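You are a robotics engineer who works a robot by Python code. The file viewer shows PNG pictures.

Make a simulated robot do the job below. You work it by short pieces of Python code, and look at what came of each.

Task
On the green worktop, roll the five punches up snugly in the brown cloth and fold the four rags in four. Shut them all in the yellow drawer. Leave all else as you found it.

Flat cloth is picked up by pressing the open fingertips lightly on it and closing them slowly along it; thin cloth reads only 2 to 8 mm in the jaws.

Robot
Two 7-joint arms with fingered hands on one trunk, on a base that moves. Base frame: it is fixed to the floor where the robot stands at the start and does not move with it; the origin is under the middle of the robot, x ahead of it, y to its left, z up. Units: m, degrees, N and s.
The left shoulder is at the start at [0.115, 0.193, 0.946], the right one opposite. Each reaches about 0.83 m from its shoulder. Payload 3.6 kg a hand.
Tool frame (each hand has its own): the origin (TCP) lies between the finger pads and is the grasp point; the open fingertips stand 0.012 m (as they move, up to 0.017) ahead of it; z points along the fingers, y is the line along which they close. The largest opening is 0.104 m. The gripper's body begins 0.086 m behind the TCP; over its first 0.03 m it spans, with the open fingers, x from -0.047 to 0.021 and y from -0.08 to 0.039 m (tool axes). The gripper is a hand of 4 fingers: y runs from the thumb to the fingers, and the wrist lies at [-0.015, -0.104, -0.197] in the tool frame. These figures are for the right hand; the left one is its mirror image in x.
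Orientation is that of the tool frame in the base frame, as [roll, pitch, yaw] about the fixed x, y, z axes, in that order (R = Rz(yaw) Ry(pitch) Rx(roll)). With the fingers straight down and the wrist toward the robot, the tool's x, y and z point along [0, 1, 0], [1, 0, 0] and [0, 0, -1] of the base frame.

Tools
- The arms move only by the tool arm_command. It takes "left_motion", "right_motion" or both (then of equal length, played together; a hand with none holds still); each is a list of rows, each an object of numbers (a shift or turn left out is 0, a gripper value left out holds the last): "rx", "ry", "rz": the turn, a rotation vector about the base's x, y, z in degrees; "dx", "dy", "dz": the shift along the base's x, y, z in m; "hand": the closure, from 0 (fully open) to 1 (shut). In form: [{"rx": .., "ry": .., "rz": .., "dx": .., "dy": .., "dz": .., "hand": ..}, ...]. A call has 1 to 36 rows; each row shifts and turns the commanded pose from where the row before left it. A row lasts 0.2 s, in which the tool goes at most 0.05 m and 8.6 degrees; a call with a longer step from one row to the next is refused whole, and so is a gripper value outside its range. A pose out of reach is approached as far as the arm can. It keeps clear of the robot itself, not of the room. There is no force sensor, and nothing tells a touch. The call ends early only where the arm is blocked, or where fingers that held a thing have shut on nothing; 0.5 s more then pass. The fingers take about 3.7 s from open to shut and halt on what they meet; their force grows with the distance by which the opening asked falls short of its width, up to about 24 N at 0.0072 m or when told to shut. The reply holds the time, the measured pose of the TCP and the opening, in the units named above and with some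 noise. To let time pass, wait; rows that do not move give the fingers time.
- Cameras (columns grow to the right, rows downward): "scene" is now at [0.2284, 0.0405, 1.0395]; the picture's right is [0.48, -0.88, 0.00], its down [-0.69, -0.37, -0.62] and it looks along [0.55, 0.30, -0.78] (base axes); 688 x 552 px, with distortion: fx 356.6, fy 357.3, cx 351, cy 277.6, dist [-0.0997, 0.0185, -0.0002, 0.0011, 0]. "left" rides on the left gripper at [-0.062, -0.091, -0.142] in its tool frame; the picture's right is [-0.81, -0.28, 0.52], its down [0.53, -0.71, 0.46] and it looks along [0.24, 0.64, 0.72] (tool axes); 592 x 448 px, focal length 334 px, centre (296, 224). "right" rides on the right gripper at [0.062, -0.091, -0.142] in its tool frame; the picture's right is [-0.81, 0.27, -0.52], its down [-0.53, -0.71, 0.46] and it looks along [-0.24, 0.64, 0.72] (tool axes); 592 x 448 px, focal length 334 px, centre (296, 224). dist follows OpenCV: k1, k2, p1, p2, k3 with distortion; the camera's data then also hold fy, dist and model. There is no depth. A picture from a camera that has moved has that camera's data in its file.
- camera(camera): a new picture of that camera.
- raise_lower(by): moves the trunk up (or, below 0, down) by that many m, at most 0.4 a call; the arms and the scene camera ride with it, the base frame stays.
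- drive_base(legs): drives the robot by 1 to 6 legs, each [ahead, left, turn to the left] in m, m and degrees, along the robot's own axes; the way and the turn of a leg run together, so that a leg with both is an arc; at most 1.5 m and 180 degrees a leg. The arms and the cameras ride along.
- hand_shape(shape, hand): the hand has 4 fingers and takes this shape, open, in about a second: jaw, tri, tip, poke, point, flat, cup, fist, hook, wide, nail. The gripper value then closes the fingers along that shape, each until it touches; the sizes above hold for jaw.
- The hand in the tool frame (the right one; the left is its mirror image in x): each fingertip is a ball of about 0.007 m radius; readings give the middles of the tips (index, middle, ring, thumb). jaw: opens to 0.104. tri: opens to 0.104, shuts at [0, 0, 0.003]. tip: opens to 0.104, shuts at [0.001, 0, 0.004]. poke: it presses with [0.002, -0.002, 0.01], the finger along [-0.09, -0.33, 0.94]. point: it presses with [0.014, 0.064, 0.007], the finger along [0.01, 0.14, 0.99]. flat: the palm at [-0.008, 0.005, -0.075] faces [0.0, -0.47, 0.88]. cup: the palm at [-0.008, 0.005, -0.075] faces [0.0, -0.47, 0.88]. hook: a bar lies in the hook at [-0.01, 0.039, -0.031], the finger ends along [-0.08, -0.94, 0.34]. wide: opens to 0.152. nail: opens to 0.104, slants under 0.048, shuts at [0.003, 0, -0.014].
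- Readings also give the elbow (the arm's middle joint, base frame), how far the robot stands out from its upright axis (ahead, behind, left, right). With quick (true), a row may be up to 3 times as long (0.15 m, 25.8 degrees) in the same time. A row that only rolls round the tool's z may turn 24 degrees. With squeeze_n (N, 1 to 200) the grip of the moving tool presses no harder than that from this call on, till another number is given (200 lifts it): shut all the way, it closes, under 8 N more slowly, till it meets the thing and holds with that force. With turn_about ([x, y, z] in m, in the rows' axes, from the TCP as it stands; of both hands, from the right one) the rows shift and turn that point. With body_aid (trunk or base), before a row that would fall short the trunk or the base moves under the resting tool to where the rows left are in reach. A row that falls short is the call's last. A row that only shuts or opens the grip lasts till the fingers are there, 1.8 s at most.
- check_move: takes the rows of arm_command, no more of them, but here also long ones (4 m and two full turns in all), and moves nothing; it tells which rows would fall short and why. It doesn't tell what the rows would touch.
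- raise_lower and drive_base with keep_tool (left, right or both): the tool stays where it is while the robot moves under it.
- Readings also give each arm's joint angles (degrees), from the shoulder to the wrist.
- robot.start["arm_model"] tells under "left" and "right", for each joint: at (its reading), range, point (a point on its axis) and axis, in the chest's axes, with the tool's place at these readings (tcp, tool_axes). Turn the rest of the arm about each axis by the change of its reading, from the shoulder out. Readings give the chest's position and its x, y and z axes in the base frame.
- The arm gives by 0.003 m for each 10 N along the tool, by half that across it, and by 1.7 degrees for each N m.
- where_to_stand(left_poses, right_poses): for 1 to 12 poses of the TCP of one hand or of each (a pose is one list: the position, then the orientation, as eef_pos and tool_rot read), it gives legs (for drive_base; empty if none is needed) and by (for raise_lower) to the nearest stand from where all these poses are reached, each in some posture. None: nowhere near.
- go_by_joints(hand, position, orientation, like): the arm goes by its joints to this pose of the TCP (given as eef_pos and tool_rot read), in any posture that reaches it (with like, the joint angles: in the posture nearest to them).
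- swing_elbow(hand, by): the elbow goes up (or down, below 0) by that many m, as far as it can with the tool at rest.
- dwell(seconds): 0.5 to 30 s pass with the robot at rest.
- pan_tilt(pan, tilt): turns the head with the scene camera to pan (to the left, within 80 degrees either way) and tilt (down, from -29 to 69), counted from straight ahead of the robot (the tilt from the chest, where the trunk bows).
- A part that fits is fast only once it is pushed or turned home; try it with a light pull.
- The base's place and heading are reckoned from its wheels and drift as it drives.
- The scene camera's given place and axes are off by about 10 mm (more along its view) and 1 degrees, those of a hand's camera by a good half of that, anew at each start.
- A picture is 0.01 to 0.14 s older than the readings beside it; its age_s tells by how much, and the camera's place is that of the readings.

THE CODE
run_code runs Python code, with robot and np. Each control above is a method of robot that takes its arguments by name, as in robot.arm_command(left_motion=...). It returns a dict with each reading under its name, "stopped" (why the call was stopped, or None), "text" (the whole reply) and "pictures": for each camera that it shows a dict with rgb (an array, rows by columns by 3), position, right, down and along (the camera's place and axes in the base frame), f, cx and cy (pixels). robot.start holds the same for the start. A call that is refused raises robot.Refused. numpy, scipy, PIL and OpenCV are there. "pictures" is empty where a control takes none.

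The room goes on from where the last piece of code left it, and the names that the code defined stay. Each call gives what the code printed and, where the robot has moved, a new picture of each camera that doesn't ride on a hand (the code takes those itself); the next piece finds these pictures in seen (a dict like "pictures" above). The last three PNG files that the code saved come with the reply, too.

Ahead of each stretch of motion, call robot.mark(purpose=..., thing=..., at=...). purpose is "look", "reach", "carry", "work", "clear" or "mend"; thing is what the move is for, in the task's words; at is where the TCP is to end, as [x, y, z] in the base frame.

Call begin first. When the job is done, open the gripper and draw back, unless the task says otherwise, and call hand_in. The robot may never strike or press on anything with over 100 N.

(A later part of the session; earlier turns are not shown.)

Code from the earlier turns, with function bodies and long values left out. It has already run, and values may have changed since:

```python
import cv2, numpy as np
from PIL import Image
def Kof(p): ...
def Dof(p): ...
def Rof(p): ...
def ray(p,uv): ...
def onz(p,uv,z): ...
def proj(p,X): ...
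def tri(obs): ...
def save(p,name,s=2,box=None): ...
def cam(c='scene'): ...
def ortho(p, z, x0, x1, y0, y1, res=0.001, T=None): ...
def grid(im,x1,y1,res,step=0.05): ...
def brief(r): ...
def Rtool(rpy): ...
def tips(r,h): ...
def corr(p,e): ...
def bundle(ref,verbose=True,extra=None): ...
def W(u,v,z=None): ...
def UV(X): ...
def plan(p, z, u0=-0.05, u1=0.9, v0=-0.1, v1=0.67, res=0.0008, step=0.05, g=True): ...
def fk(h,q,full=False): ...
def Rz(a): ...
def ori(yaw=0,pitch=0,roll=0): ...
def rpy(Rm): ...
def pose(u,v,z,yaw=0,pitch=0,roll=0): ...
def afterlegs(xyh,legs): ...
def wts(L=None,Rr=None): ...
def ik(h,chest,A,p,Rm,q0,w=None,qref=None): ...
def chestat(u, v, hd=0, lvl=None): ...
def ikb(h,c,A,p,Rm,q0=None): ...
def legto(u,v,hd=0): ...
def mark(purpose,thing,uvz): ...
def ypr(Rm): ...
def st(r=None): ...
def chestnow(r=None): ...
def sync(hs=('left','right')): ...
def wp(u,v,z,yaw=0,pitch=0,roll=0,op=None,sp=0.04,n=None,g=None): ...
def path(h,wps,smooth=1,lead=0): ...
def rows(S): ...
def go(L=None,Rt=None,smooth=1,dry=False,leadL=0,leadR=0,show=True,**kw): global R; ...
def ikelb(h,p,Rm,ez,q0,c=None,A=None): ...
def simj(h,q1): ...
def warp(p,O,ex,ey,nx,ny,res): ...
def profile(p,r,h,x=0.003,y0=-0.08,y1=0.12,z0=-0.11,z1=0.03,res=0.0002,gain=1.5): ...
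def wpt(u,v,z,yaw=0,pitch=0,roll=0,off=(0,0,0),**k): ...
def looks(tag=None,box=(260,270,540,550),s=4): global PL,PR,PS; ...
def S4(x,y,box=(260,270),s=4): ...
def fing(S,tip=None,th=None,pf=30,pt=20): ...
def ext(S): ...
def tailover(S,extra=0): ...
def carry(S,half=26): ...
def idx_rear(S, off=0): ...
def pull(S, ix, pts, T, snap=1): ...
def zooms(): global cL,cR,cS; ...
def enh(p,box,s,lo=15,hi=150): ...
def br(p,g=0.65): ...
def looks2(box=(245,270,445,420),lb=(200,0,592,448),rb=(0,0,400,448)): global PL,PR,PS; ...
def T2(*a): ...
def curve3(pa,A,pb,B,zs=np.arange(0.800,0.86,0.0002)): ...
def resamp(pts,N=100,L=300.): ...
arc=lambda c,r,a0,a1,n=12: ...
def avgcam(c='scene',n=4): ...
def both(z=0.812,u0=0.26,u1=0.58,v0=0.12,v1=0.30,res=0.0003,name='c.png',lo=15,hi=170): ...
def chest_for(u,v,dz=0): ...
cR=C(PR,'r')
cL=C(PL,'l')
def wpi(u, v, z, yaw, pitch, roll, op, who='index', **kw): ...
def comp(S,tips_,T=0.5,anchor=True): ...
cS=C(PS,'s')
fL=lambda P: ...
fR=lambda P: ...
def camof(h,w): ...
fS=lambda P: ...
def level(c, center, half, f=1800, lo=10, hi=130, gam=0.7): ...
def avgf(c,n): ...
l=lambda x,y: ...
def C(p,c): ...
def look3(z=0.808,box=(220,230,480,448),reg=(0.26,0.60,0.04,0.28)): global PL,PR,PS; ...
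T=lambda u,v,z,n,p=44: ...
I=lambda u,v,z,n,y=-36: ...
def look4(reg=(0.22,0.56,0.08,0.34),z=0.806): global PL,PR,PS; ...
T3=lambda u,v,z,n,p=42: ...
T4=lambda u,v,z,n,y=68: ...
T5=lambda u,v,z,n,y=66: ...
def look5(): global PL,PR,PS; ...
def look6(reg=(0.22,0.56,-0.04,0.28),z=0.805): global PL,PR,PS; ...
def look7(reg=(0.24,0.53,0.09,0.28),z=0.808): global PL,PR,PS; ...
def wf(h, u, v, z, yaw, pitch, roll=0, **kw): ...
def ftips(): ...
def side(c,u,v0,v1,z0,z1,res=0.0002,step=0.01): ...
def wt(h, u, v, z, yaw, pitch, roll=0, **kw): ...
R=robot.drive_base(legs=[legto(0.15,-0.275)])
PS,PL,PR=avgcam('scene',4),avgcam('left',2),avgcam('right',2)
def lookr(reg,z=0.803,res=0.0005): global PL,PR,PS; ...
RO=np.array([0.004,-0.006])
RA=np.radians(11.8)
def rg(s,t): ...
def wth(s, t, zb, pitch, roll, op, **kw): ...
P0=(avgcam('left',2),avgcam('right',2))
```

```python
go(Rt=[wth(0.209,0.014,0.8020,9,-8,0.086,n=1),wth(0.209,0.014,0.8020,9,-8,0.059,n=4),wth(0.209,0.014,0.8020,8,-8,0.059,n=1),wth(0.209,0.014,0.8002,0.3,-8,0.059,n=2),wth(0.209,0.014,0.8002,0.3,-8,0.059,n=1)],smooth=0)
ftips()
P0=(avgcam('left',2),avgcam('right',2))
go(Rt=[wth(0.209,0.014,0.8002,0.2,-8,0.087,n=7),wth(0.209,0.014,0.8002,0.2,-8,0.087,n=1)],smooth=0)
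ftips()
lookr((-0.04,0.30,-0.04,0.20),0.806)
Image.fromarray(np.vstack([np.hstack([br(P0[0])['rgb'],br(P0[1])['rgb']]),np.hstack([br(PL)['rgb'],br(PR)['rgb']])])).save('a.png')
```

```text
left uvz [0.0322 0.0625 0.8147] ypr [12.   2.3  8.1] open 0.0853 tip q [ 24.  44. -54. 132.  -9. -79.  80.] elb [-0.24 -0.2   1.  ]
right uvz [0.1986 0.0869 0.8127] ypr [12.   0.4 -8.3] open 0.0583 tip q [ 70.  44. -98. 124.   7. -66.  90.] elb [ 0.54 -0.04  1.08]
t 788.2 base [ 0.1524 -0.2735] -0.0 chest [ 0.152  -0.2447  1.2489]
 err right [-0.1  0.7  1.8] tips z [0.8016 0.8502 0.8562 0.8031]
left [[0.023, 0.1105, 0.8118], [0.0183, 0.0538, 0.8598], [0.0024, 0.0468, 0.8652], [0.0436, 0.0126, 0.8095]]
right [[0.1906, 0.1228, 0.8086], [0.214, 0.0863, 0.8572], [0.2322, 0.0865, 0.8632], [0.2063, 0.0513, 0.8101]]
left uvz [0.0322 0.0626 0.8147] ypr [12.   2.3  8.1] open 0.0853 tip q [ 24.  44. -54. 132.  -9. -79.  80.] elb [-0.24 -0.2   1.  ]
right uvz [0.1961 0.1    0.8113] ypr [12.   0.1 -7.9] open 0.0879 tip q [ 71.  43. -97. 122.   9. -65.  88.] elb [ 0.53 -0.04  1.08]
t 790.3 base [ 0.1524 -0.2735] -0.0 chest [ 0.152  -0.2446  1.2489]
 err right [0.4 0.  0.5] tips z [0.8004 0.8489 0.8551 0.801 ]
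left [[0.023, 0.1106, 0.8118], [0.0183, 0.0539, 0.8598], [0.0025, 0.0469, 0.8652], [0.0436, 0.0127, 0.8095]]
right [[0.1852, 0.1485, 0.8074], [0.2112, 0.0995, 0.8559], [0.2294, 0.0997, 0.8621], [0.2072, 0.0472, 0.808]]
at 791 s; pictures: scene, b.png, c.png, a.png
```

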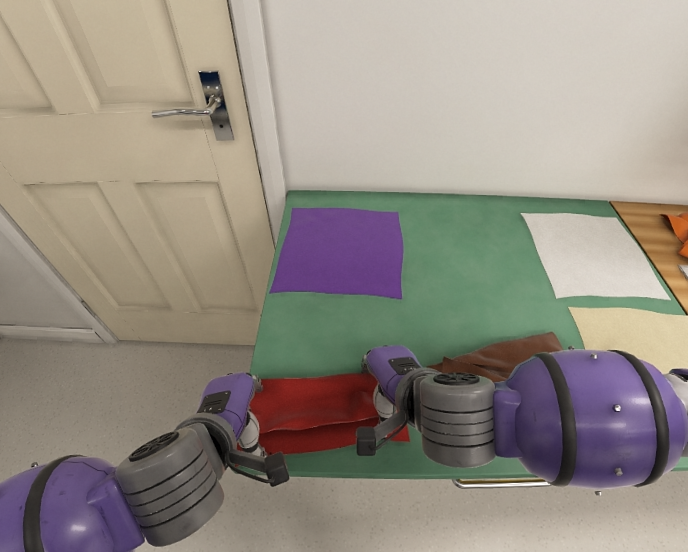

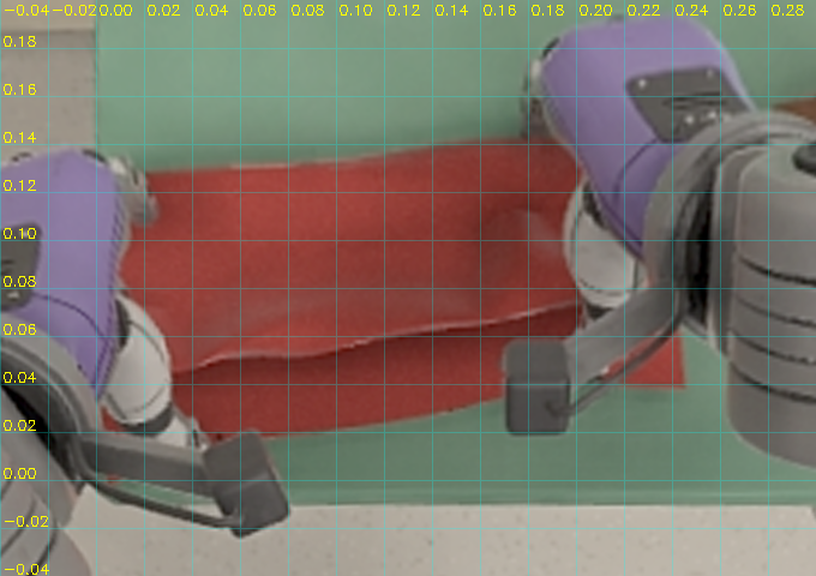

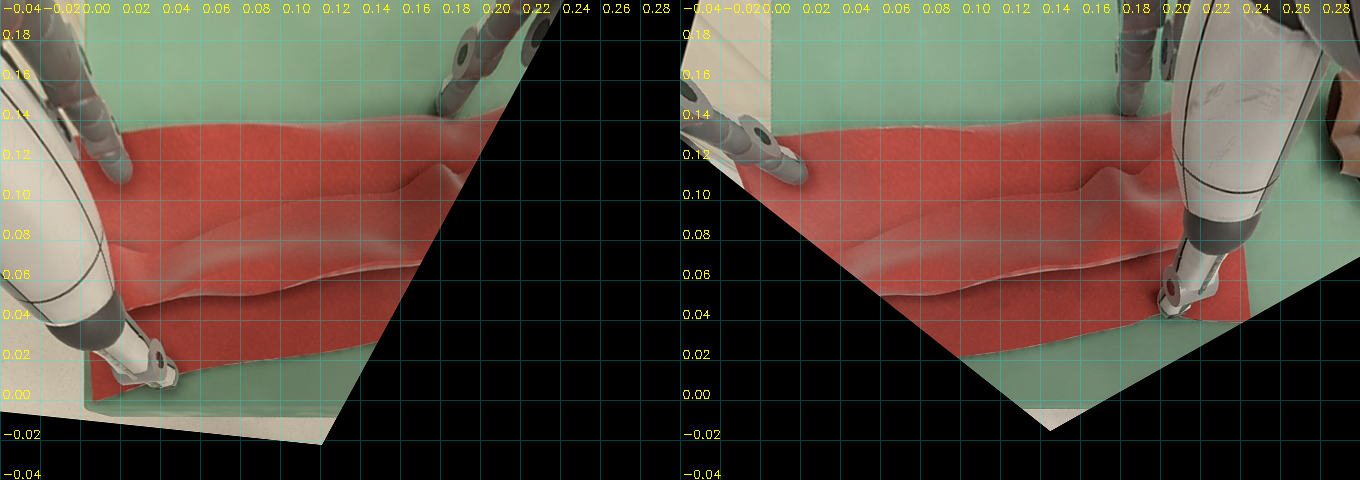

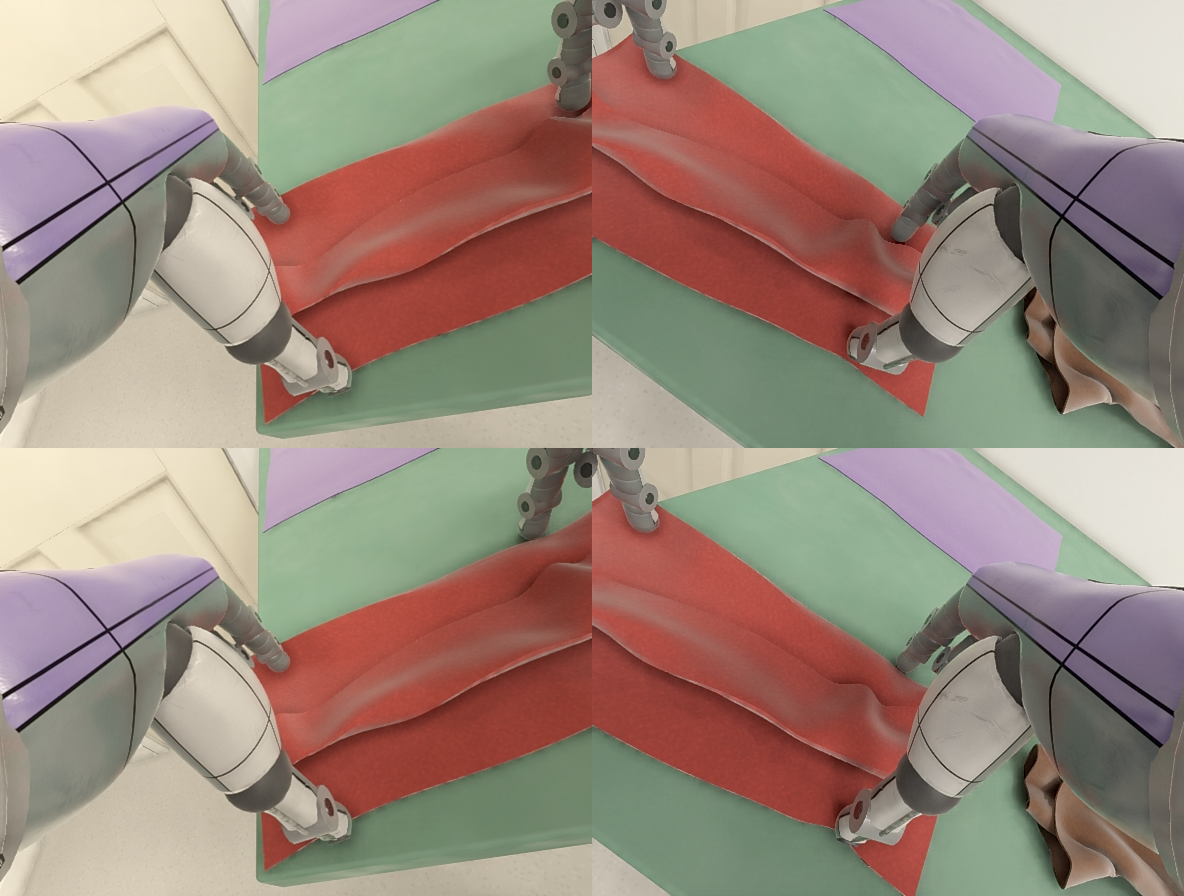

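```python
PS,PL,PR=avgcam('scene',3),avgcam('left',4),avgcam('right',4);zooms()
print(UV(cL['position']),UV(cR['position']),UV(cS['position']))
def red(im): 
    g=im[...,0].astype(float);return g
a=level(cL,W(0.08,0.08,0.808),(560,300),f=900,lo=20,hi=220,gam=1.0);b=level(cR,W(0.14,0.08,0.808),(560,300),f=900,lo=20,hi=220,gam=1.0)
Image.fromarray(np.vstack([a,b])).save('a.png')
```

```text
[ 0.0871 -0.0279  0.957 ] [ 0.1764 -0.0006  0.9605] [ 0.1593 -0.1052  1.3288]
at 791 s; pictures: a.png
```

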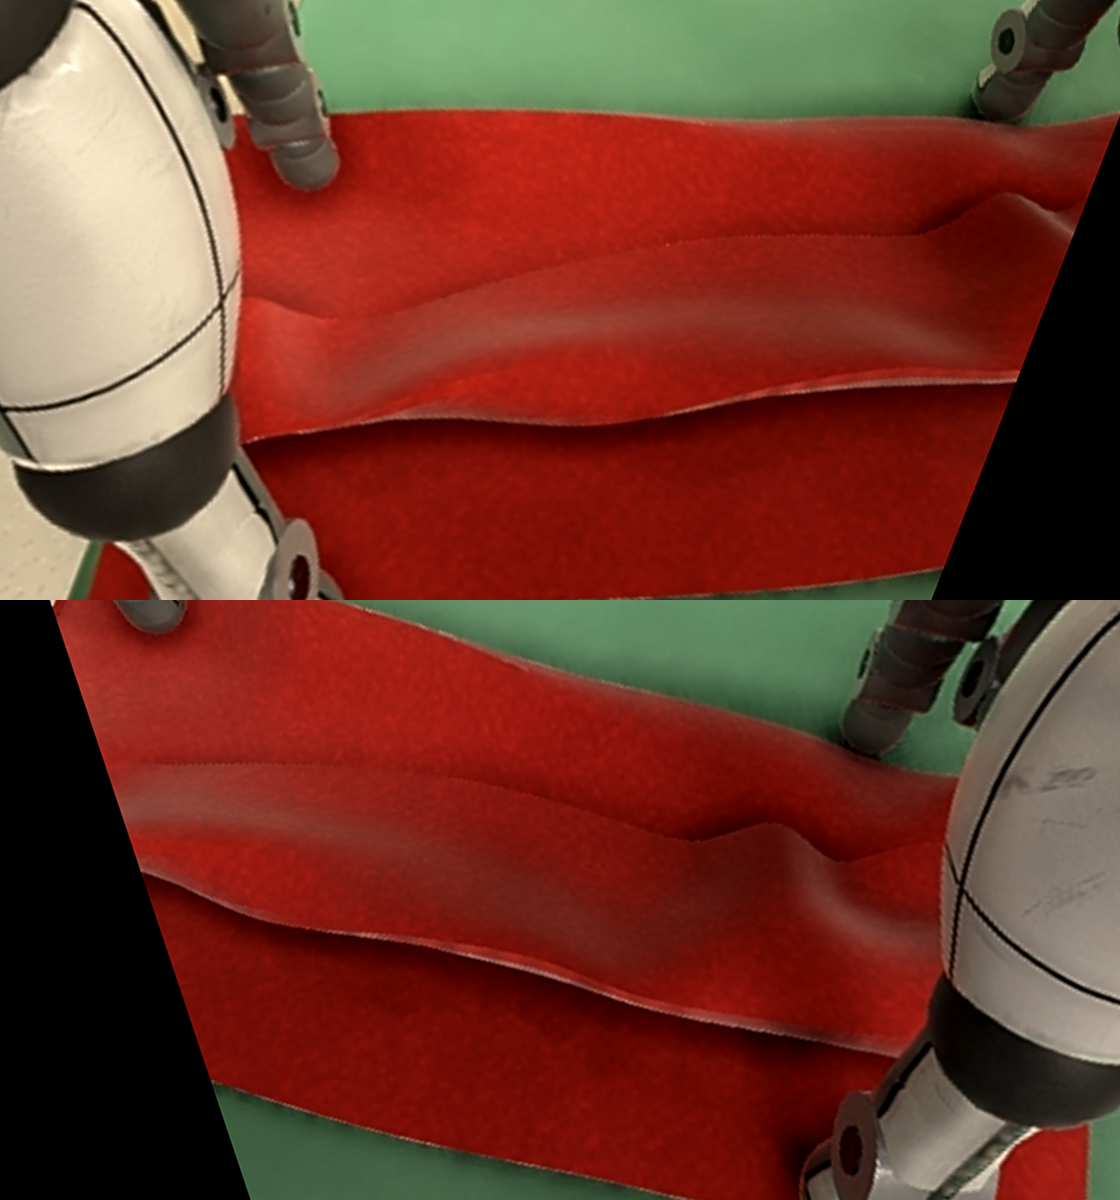

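```python
def wtt(u,v,zb,yaw,pitch,roll,op,**kw): return wpi(u,v,zb+0.007,yaw,pitch,roll,op,who='thumb',**kw)
mark('mend','red rag',(0.181,0.066,0.815))
go(Rt=[wtt(0.205,0.047,0.812,11,5,-8,0.085,n=2),wtt(0.186,0.048,0.814,7,5,-8,0.066,n=3),wtt(0.182,0.054,0.8065,6,2.5,-8,0.061,n=2),wtt(0.182,0.055,0.8035,6,1.2,-8,0.061,n=2)])
ftips()
P0=(avgcam('left',2),avgcam('right',2))
go(Rt=[wtt(0.182,0.056,0.8035,6,2.5,-8,0.030,n=7)],smooth=0,squeeze_n=7)
ftips()
lookr((-0.04,0.30,-0.04,0.20),0.806)
Image.fromarray(np.vstack([np.hstack([br(P0[0])['rgb'],br(P0[1])['rgb']]),np.hstack([br(PL)['rgb'],br(PR)['rgb']])])).save('a.png')
```

```text
left uvz [0.0323 0.0627 0.8147] ypr [12.   2.3  8.1] open 0.0853 tip q [ 24.  44. -54. 132.  -9. -79.  80.] elb [-0.24 -0.2   1.  ]
right uvz [0.1788 0.0929 0.8147] ypr [ 5.9  1.4 -8.2] open 0.0609 tip q [ 68.  38. -96. 123.   5. -74.  94.] elb [ 0.52 -0.03  1.06]
t 792.8 base [ 0.1524 -0.2735] -0.0 chest [ 0.1521 -0.2444  1.249 ]
 err right [ 0.3  0.7 -0.1] tips z [0.8046 0.8534 0.8582 0.8038]
left [[0.0231, 0.1107, 0.8118], [0.0183, 0.054, 0.8598], [0.0025, 0.047, 0.8652], [0.0437, 0.0128, 0.8095]]
right [[0.1745, 0.1285, 0.8116], [0.1954, 0.0905, 0.8604], [0.2123, 0.088, 0.8652], [0.1824, 0.0543, 0.8108]]
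left uvz [0.0322 0.0627 0.8146] ypr [12.   2.3  8.1] open 0.0853 tip q [ 24.  44. -54. 132.  -9. -79.  80.] elb [-0.24 -0.2   1.  ]
right uvz [0.18   0.078  0.8144] ypr [ 6.   2.4 -8.1] open 0.0267 tip q [ 66.  39. -96. 125.   1. -76.  95.] elb [ 0.52 -0.04  1.06]
t 794.7 base [ 0.1524 -0.2735] -0.0 chest [ 0.152  -0.2445  1.249 ]
 err right [-0.2  0.2 -0.5] tips z [0.807  0.8591 0.8634 0.8056]
left [[0.023, 0.1107, 0.8117], [0.0182, 0.054, 0.8597], [0.0024, 0.047, 0.8651], [0.0436, 0.0128, 0.8094]]
right [[0.1764, 0.0902, 0.814], [0.1963, 0.0736, 0.8661], [0.2146, 0.0719, 0.8704], [0.18, 0.0621, 0.8126]]
at 795 s; pictures: scene, b.png, c.png, a.png
```

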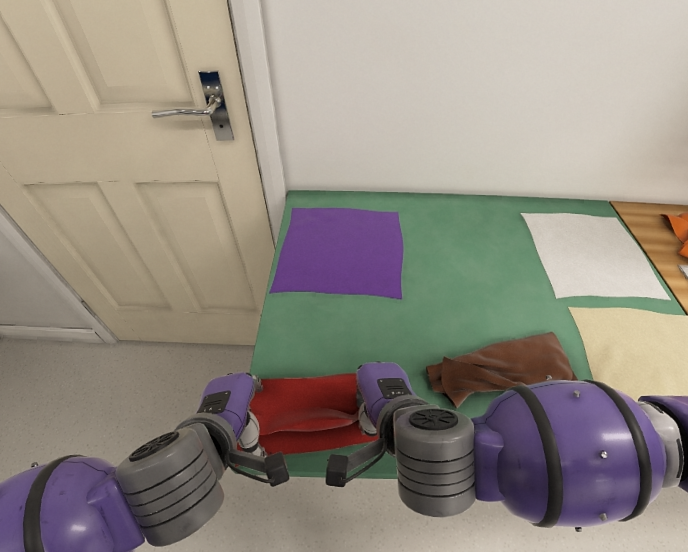

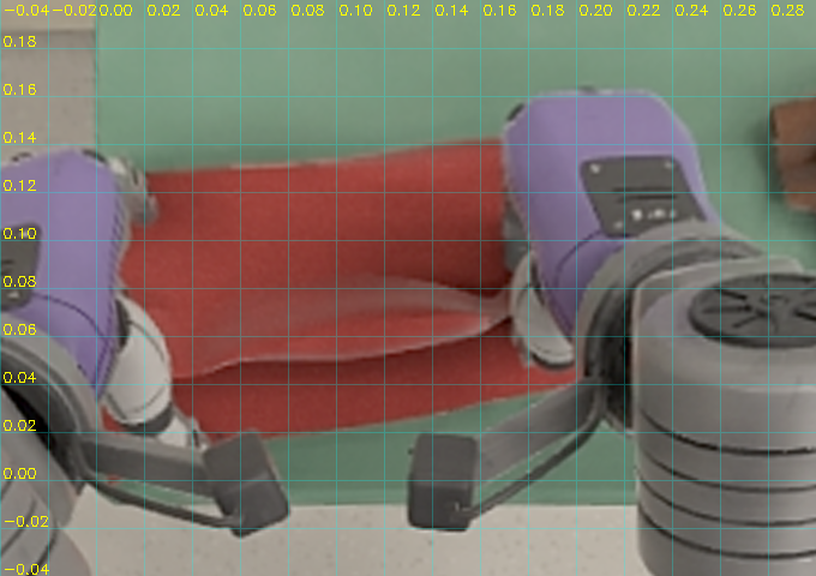

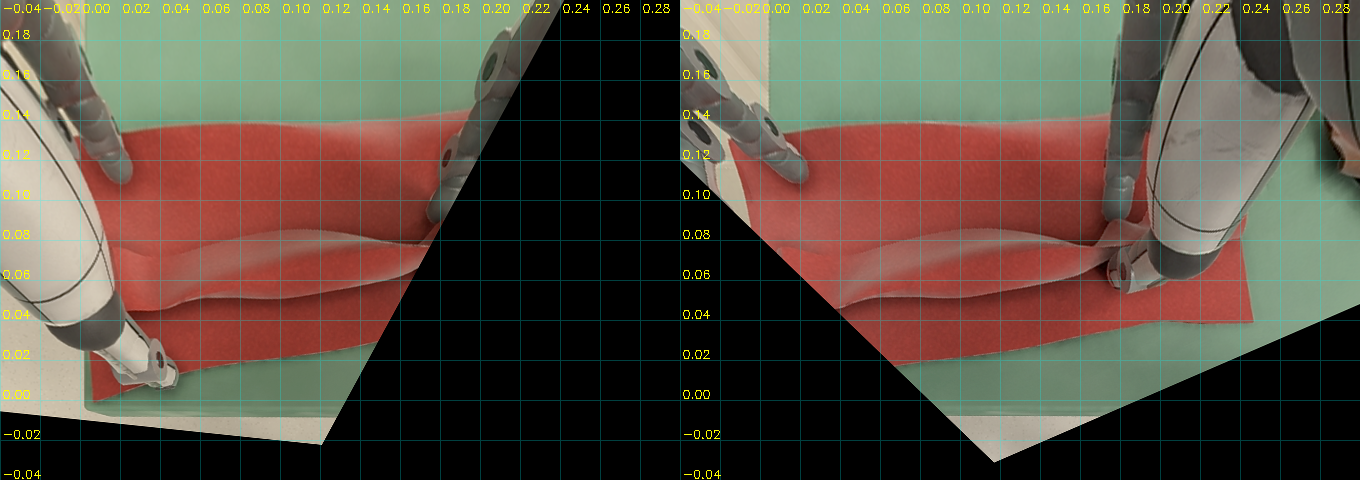

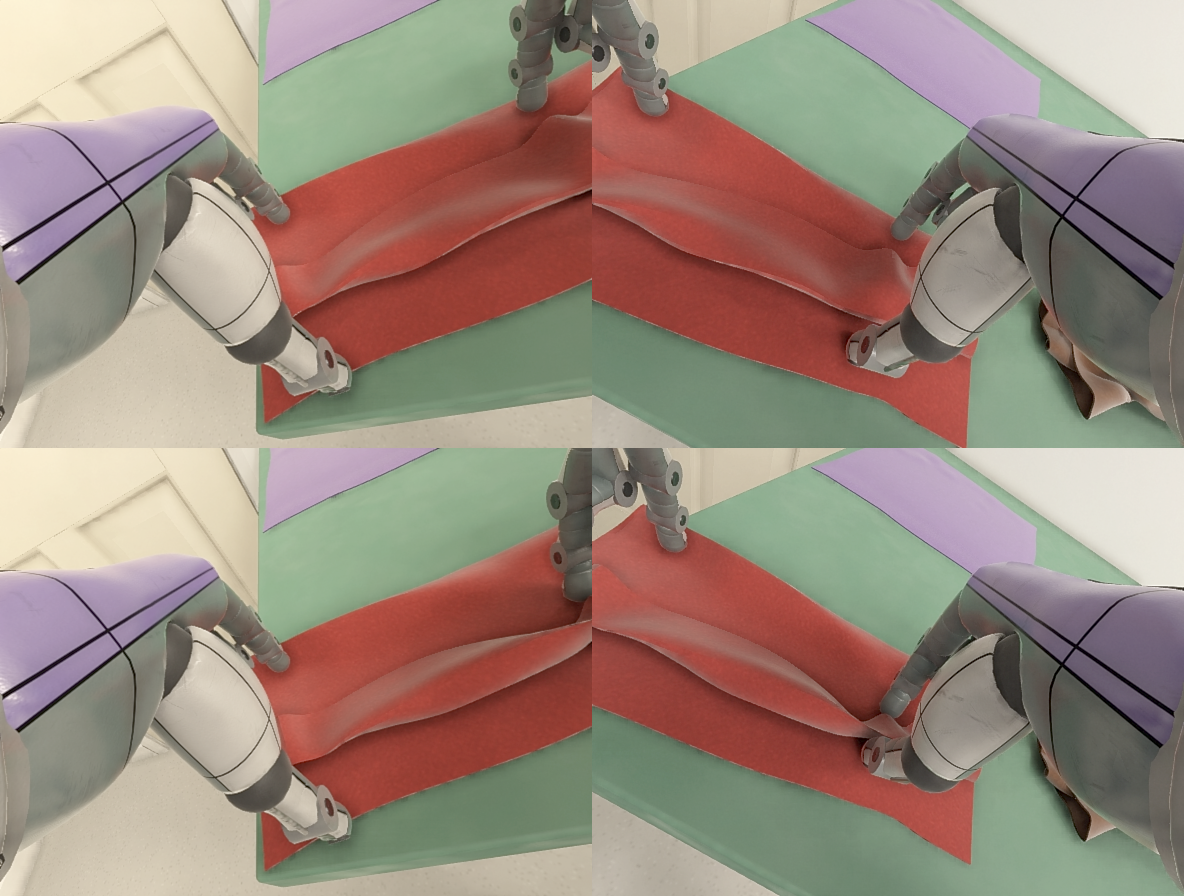

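```python
PS,PL,PR=avgcam('scene',3),avgcam('left',4),avgcam('right',4);zooms()
a=level(cR,W(0.17,0.075,0.812),(560,330),f=1300,lo=10,hi=200,gam=0.8)
Image.fromarray(a).save('a.png');print(R['right_fingertips'])
```

```text
[[0.0022, 0.0125, 0.0012], [-0.0083, -0.0039, -0.0536], [-0.0255, -0.0073, -0.0606], [0.0015, -0.0158, 0.0014]]
at 795 s; pictures: a.png
```

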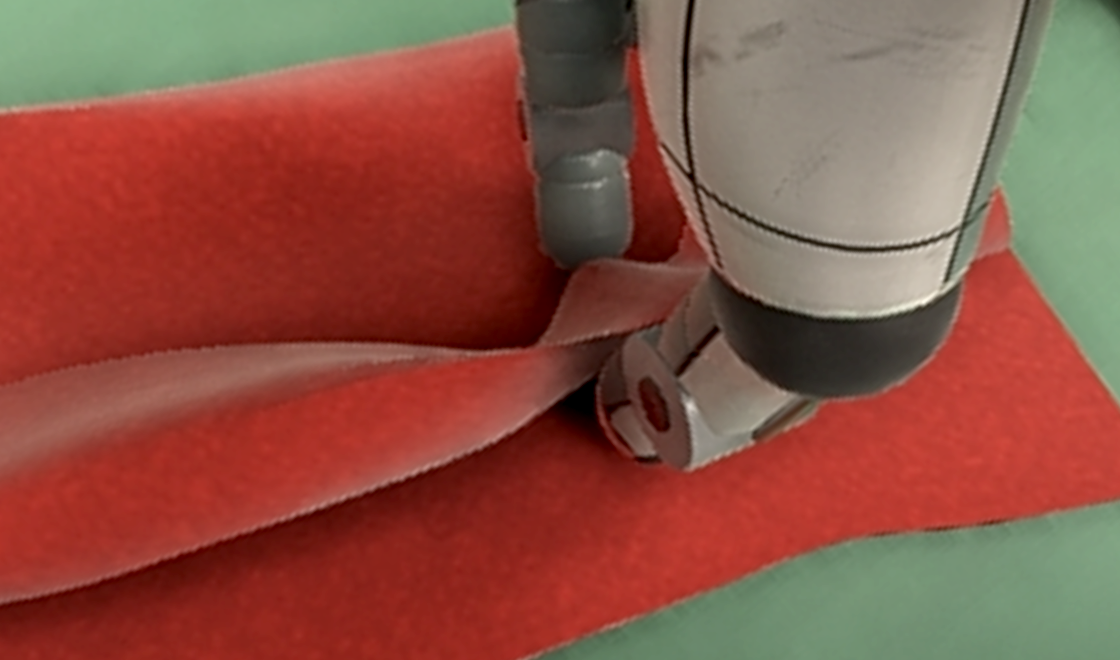

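```python
mark('mend','red rag',(0.045,0.045,0.814))
go(Rt=[wp(0.181,0.072,0.8138,6,2.5,-8,g=1,n=6),wp(0.181,0.072,0.8138,6,2.5,-8,g=1,n=3)],
   L=[wtt(0.043,0.014,0.812,11,4,8,0.082,n=2),wtt(0.046,0.030,0.812,7,4,8,0.060,n=4),wtt(0.047,0.035,0.8035,6,2.5,8,0.056,n=2),wtt(0.047,0.035,0.8035,6,2.5,8,0.056,n=1)],smooth=0,squeeze_n=7)
ftips()
go(L=[wp(0.0455,0.056,0.8134,6,2.5,8,op=0.025,n=6),wp(0.046,0.051,0.8130,6,2.5,8,g=1,n=5),wp(0.046,0.051,0.8135,6,2.5,8,g=1,n=2)],smooth=0,squeeze_n=7)
ftips();print(R['left_fingertips'],R['right_fingertips'])
lookr((-0.04,0.30,-0.04,0.20),0.806)
```

```text
left uvz [0.0433 0.0696 0.8159] ypr [6.2 2.3 8.3] open 0.0574 tip q [ 27.  45. -55. 131.  -6. -75.  77.] elb [-0.24 -0.18  1.01]
right uvz [0.1811 0.0725 0.8133] ypr [ 6.   2.4 -8.1] open 0.0113 tip q [ 66.  39. -98. 126.   0. -76.  96.] elb [ 0.52 -0.04  1.06]
t 797.3 base [ 0.1524 -0.2735] -0.0 chest [ 0.1521 -0.2446  1.2493]
 err left [0.4 0.  0.4] tips z [0.807  0.8539 0.8604 0.8038]
 err right [ 0.1  0.5 -0.5] tips z [0.8048 0.8619 0.8665 0.8055]
left [[0.0407, 0.1049, 0.814], [0.0284, 0.0623, 0.8609], [0.0117, 0.0573, 0.8674], [0.0478, 0.0329, 0.8108]]
right [[0.1775, 0.0781, 0.8118], [0.1976, 0.0688, 0.8689], [0.2153, 0.0675, 0.8735], [0.1809, 0.0651, 0.8125]]
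left uvz [0.0464 0.0512 0.8139] ypr [6.3 2.4 8.3] open 0.0087 tip q [ 24.  45. -56. 133.  -9. -76.  78.] elb [-0.24 -0.2   1.  ]
right uvz [0.181  0.0725 0.8133] ypr [ 6.   2.4 -8.1] open 0.0113 tip q [ 66.  39. -98. 126.   0. -76.  96.] elb [ 0.52 -0.04  1.06]
t 801.3 base [ 0.1524 -0.2735] -0.0 chest [ 0.152  -0.2446  1.2493]
 err left [0.4 0.2 0.4] tips z [0.8045 0.8642 0.8683 0.8048]
left [[0.0473, 0.0583, 0.8115], [0.0304, 0.0453, 0.8712], [0.0126, 0.0405, 0.8753], [0.0484, 0.0436, 0.8118]]
right [[0.1774, 0.0782, 0.8118], [0.1978, 0.0697, 0.8698], [0.2152, 0.0677, 0.8737], [0.1808, 0.0651, 0.8125]]
[[-0.0013, 0.0068, 0.0029], [0.0081, -0.0017, -0.0592], [0.0255, -0.0044, -0.066], [-0.0009, -0.0079, 0.0019]] [[0.0027, 0.0059, 0.0021], [-0.0083, -0.0022, -0.0584], [-0.0246, -0.0059, -0.0648], [0.0009, -0.0074, 0.0006]]
at 806 s; pictures: scene, a.png, b.png, c.png
```

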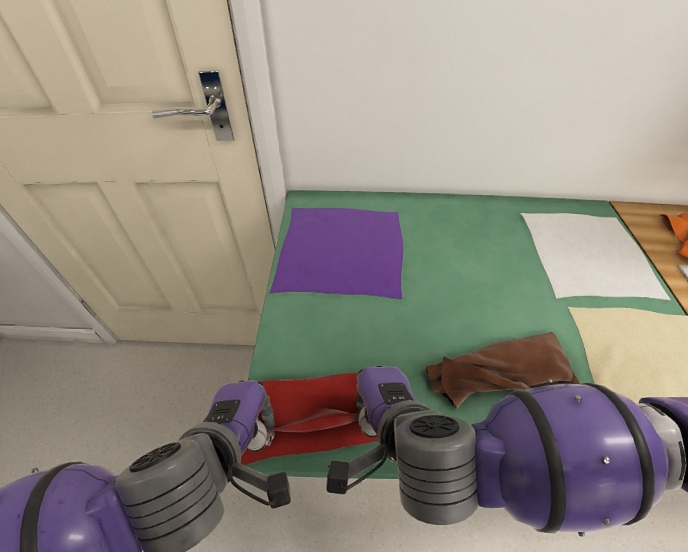

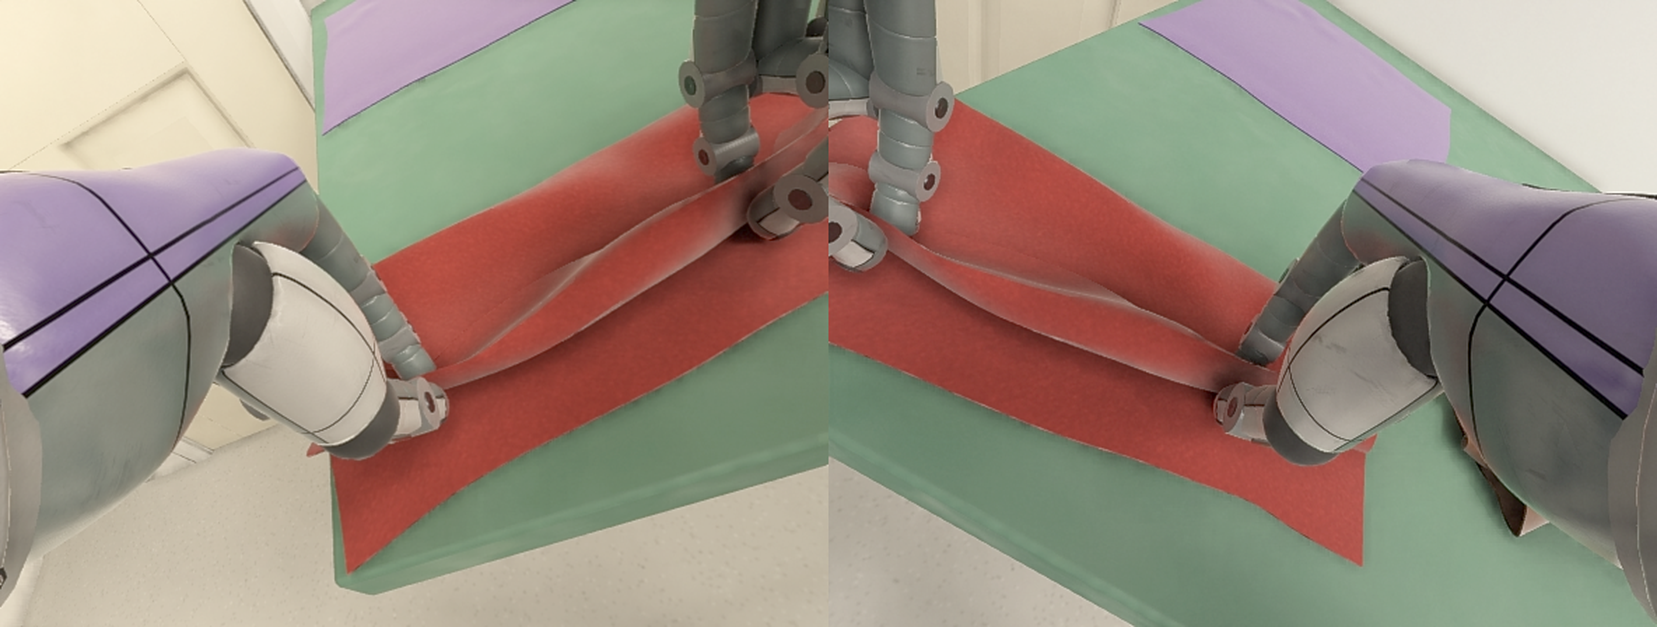

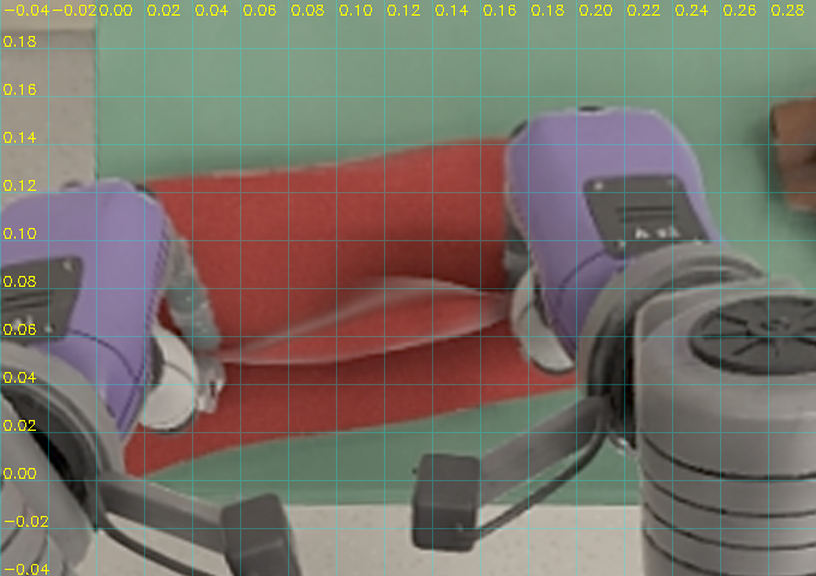

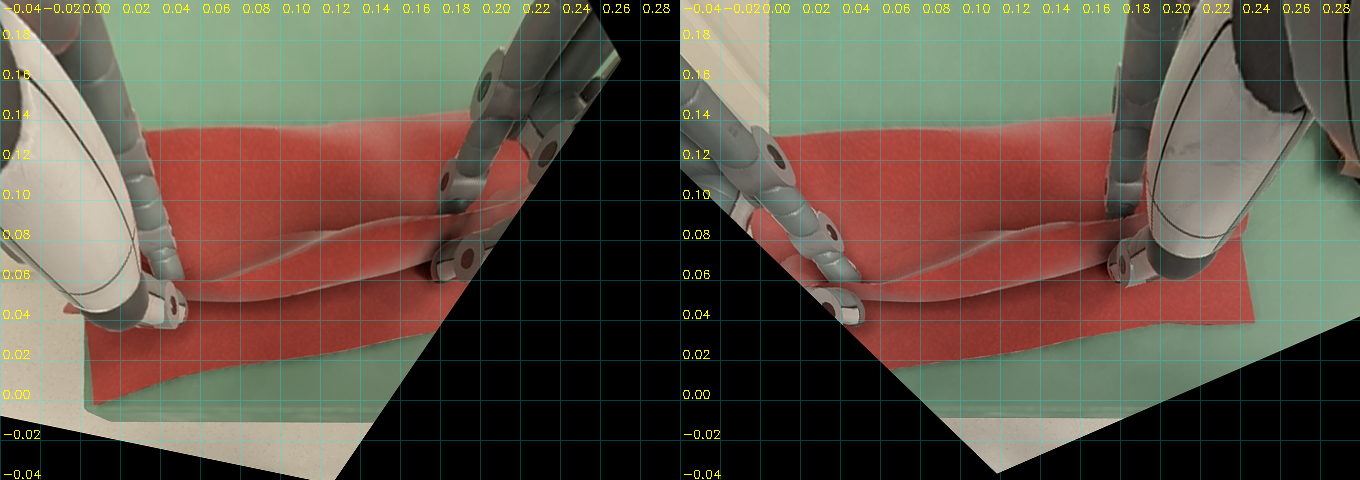

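```python
mark('mend','red rag',(0.198,0.245,0.818))
go(L=[wp(0.046,0.060,0.845,6,2,8,n=2),wp(0.048,0.115,0.892,5,0,8,n=3),wp(0.053,0.18,0.885,3,-5,8,n=3),wp(0.060,0.228,0.842,1,-10,8,n=3),wp(0.064,0.250,0.821,0,-12,8,n=3)],
   Rt=[wp(0.181,0.080,0.845,6,2,-8,n=2),wp(0.183,0.128,0.892,5,0,-8,n=3),wp(0.188,0.186,0.885,3,-5,-8,n=3),wp(0.195,0.227,0.842,1,-10,-8,n=3),wp(0.199,0.245,0.821,0,-12,-8,n=3)],squeeze_n=7)
lookr((-0.04,0.32,-0.04,0.32),0.803)
```

```text
left uvz [0.0646 0.2494 0.8216] ypr [ -0.  -12.3   8.1] open 0.0078 tip q [ 57.  26. -49.  89.  31. -74.  47.] elb [-0.16 -0.04  1.02]
right uvz [0.199  0.2458 0.8208] ypr [ -0.1 -11.7  -8.2] open 0.0113 tip q [ 80.  30. -85.  88.  42. -62.  71.] elb [0.47 0.02 1.1 ]
t 810.6 base [ 0.1524 -0.2735] -0.0 chest [ 0.1521 -0.2448  1.2497]
 err left [ 0.6 -0.6  0.6] tips z [0.8109 0.8711 0.8759 0.8146]
 err right [ 0.   0.8 -0.2] tips z [0.8109 0.8697 0.8744 0.8148]
at 815 s; pictures: scene, a.png, b.png, c.png
```

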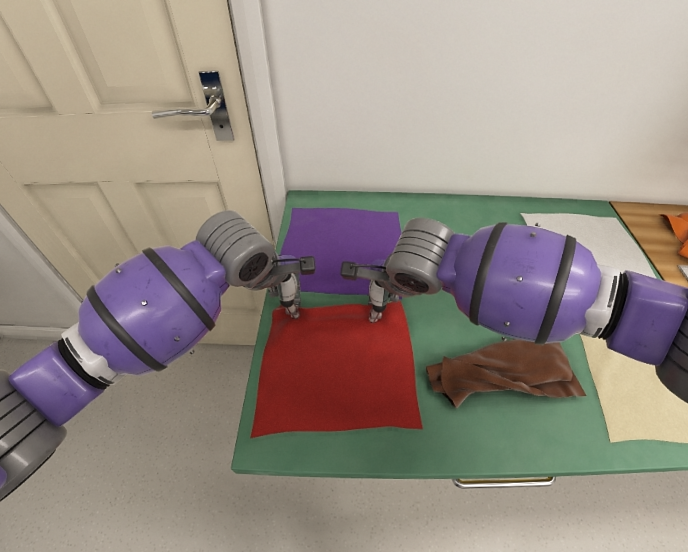

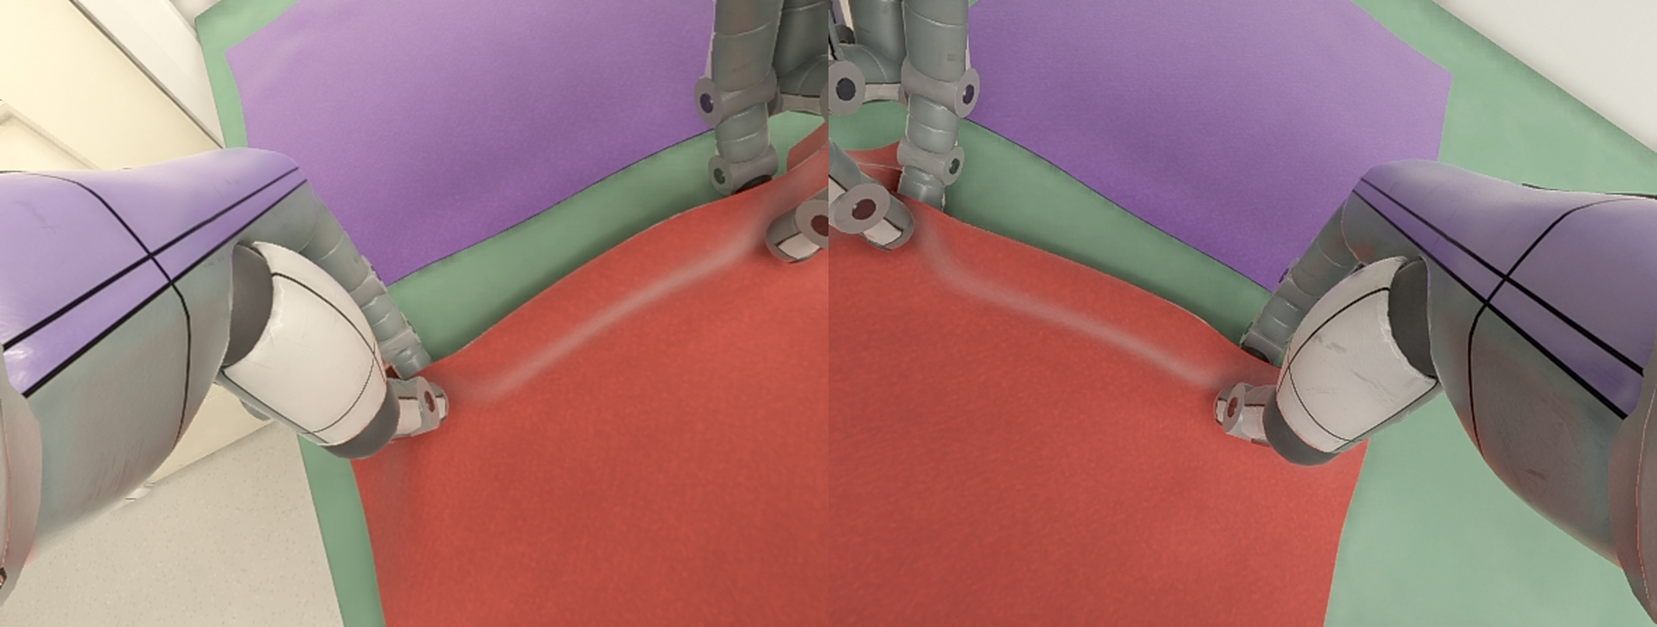

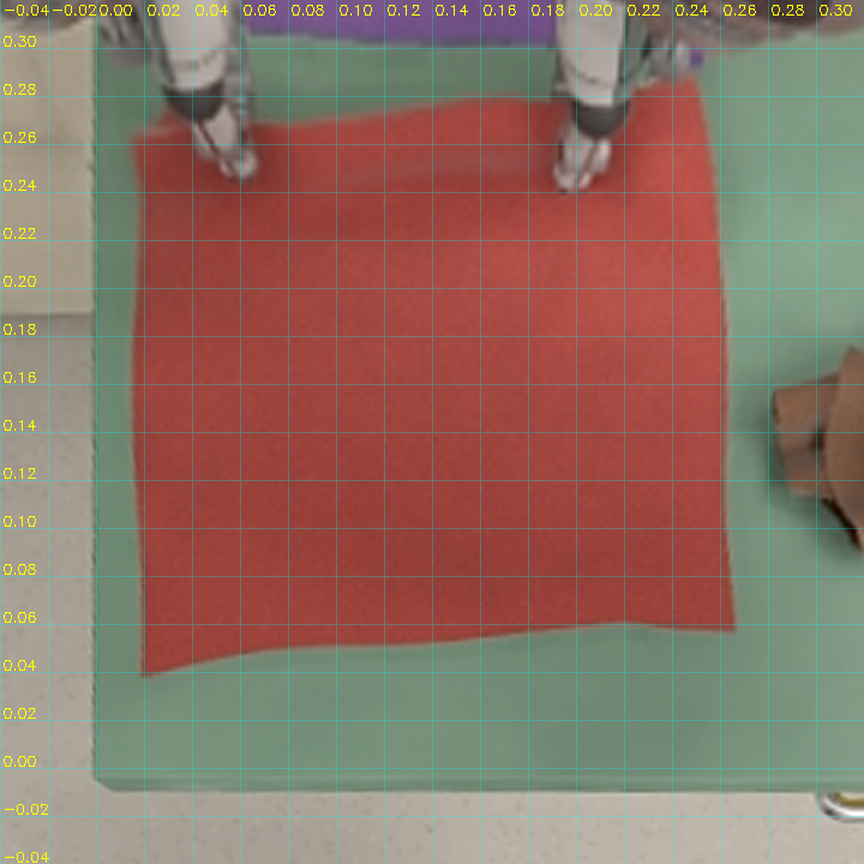

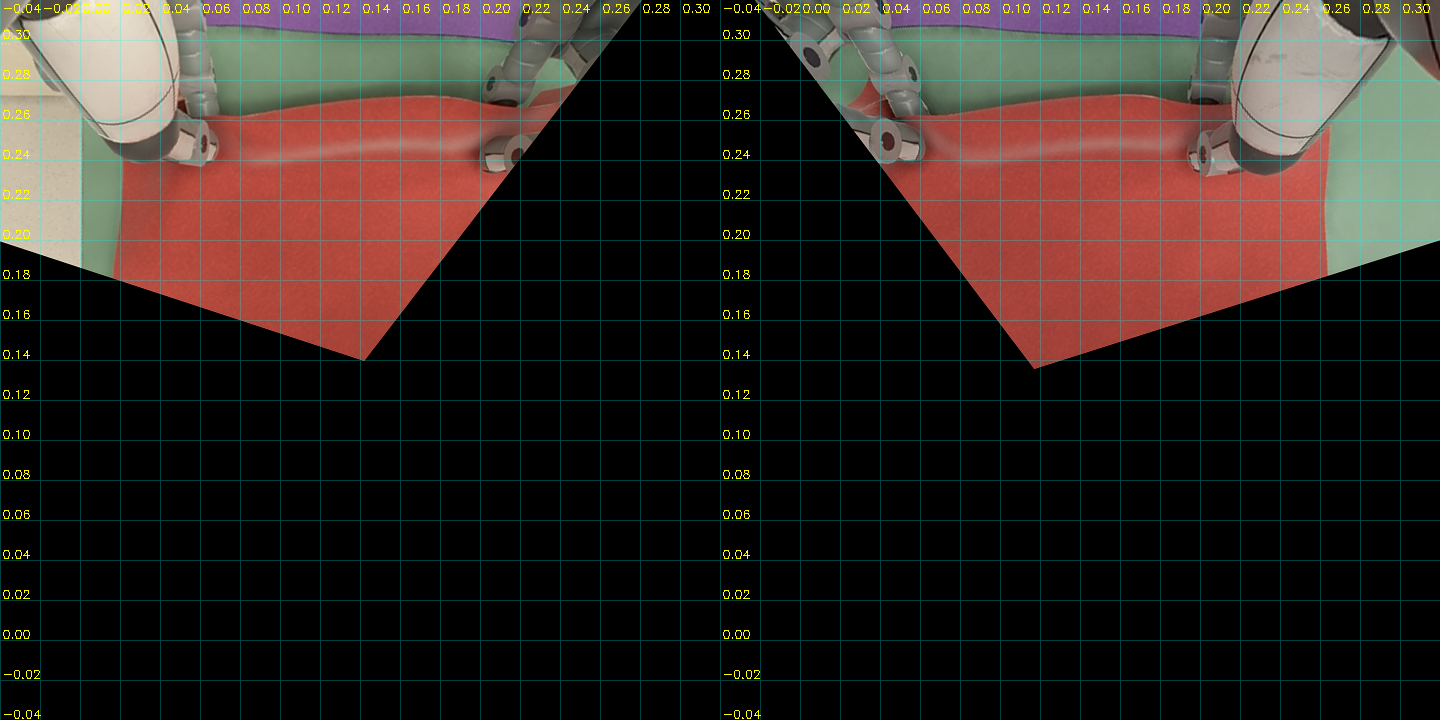

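```python
mark('clear','red rag',(0.215,0.184,0.85))
go(L=[wp(0.064,0.262,0.819,0,-8,8,op=0.04,n=6),wp(0.062,0.258,0.845,1,-6,8,op=0.043,n=2),wp(0.058,0.215,0.858,3,-2,8,n=2),wp(0.056,0.172,0.850,4,1,8,n=2)],
   Rt=[wp(0.199,0.258,0.819,0,-8,-8,op=0.04,n=6),wp(0.201,0.254,0.845,1,-6,-8,op=0.043,n=2),wp(0.212,0.22,0.858,3,-2,-8,n=2),wp(0.220,0.184,0.850,4,0,-8,n=2)])
print(R['left_fingertips'],R['right_fingertips'])
lookr((-0.04,0.32,-0.0,0.34),0.802)
```

```text
left uvz [0.0563 0.1716 0.8515] ypr [3.9 1.1 7.9] open 0.0423 tip q [ 43.  37. -50. 119.  11. -77.  64.] elb [-0.21 -0.11  1.  ]
right uvz [0.2207 0.1846 0.8507] ypr [ 3.9  0.1 -7.8] open 0.0409 tip q [ 76.  43. -88. 114.  22. -65.  83.] elb [ 0.53 -0.02  1.1 ]
t 819.3 base [ 0.1524 -0.2735] -0.0 chest [ 0.152  -0.2447  1.2492]
 err left [ 0.3 -0.4  1.5] tips z [0.8411 0.89   0.8959 0.8403]
 err right [0.7 0.6 0.7] tips z [0.8397 0.8896 0.895  0.8405]
[[-0.0008, 0.0293, 0.0041], [0.0086, -0.0041, -0.0472], [0.025, -0.0068, -0.0555], [0.0, -0.029, 0.0037]] [[0.0001, 0.0278, 0.0041], [-0.008, -0.003, -0.0474], [-0.0251, -0.0066, -0.0552], [0.0003, -0.0284, 0.0032]]
at 819 s; pictures: scene, a.png, b.png, c.png
```

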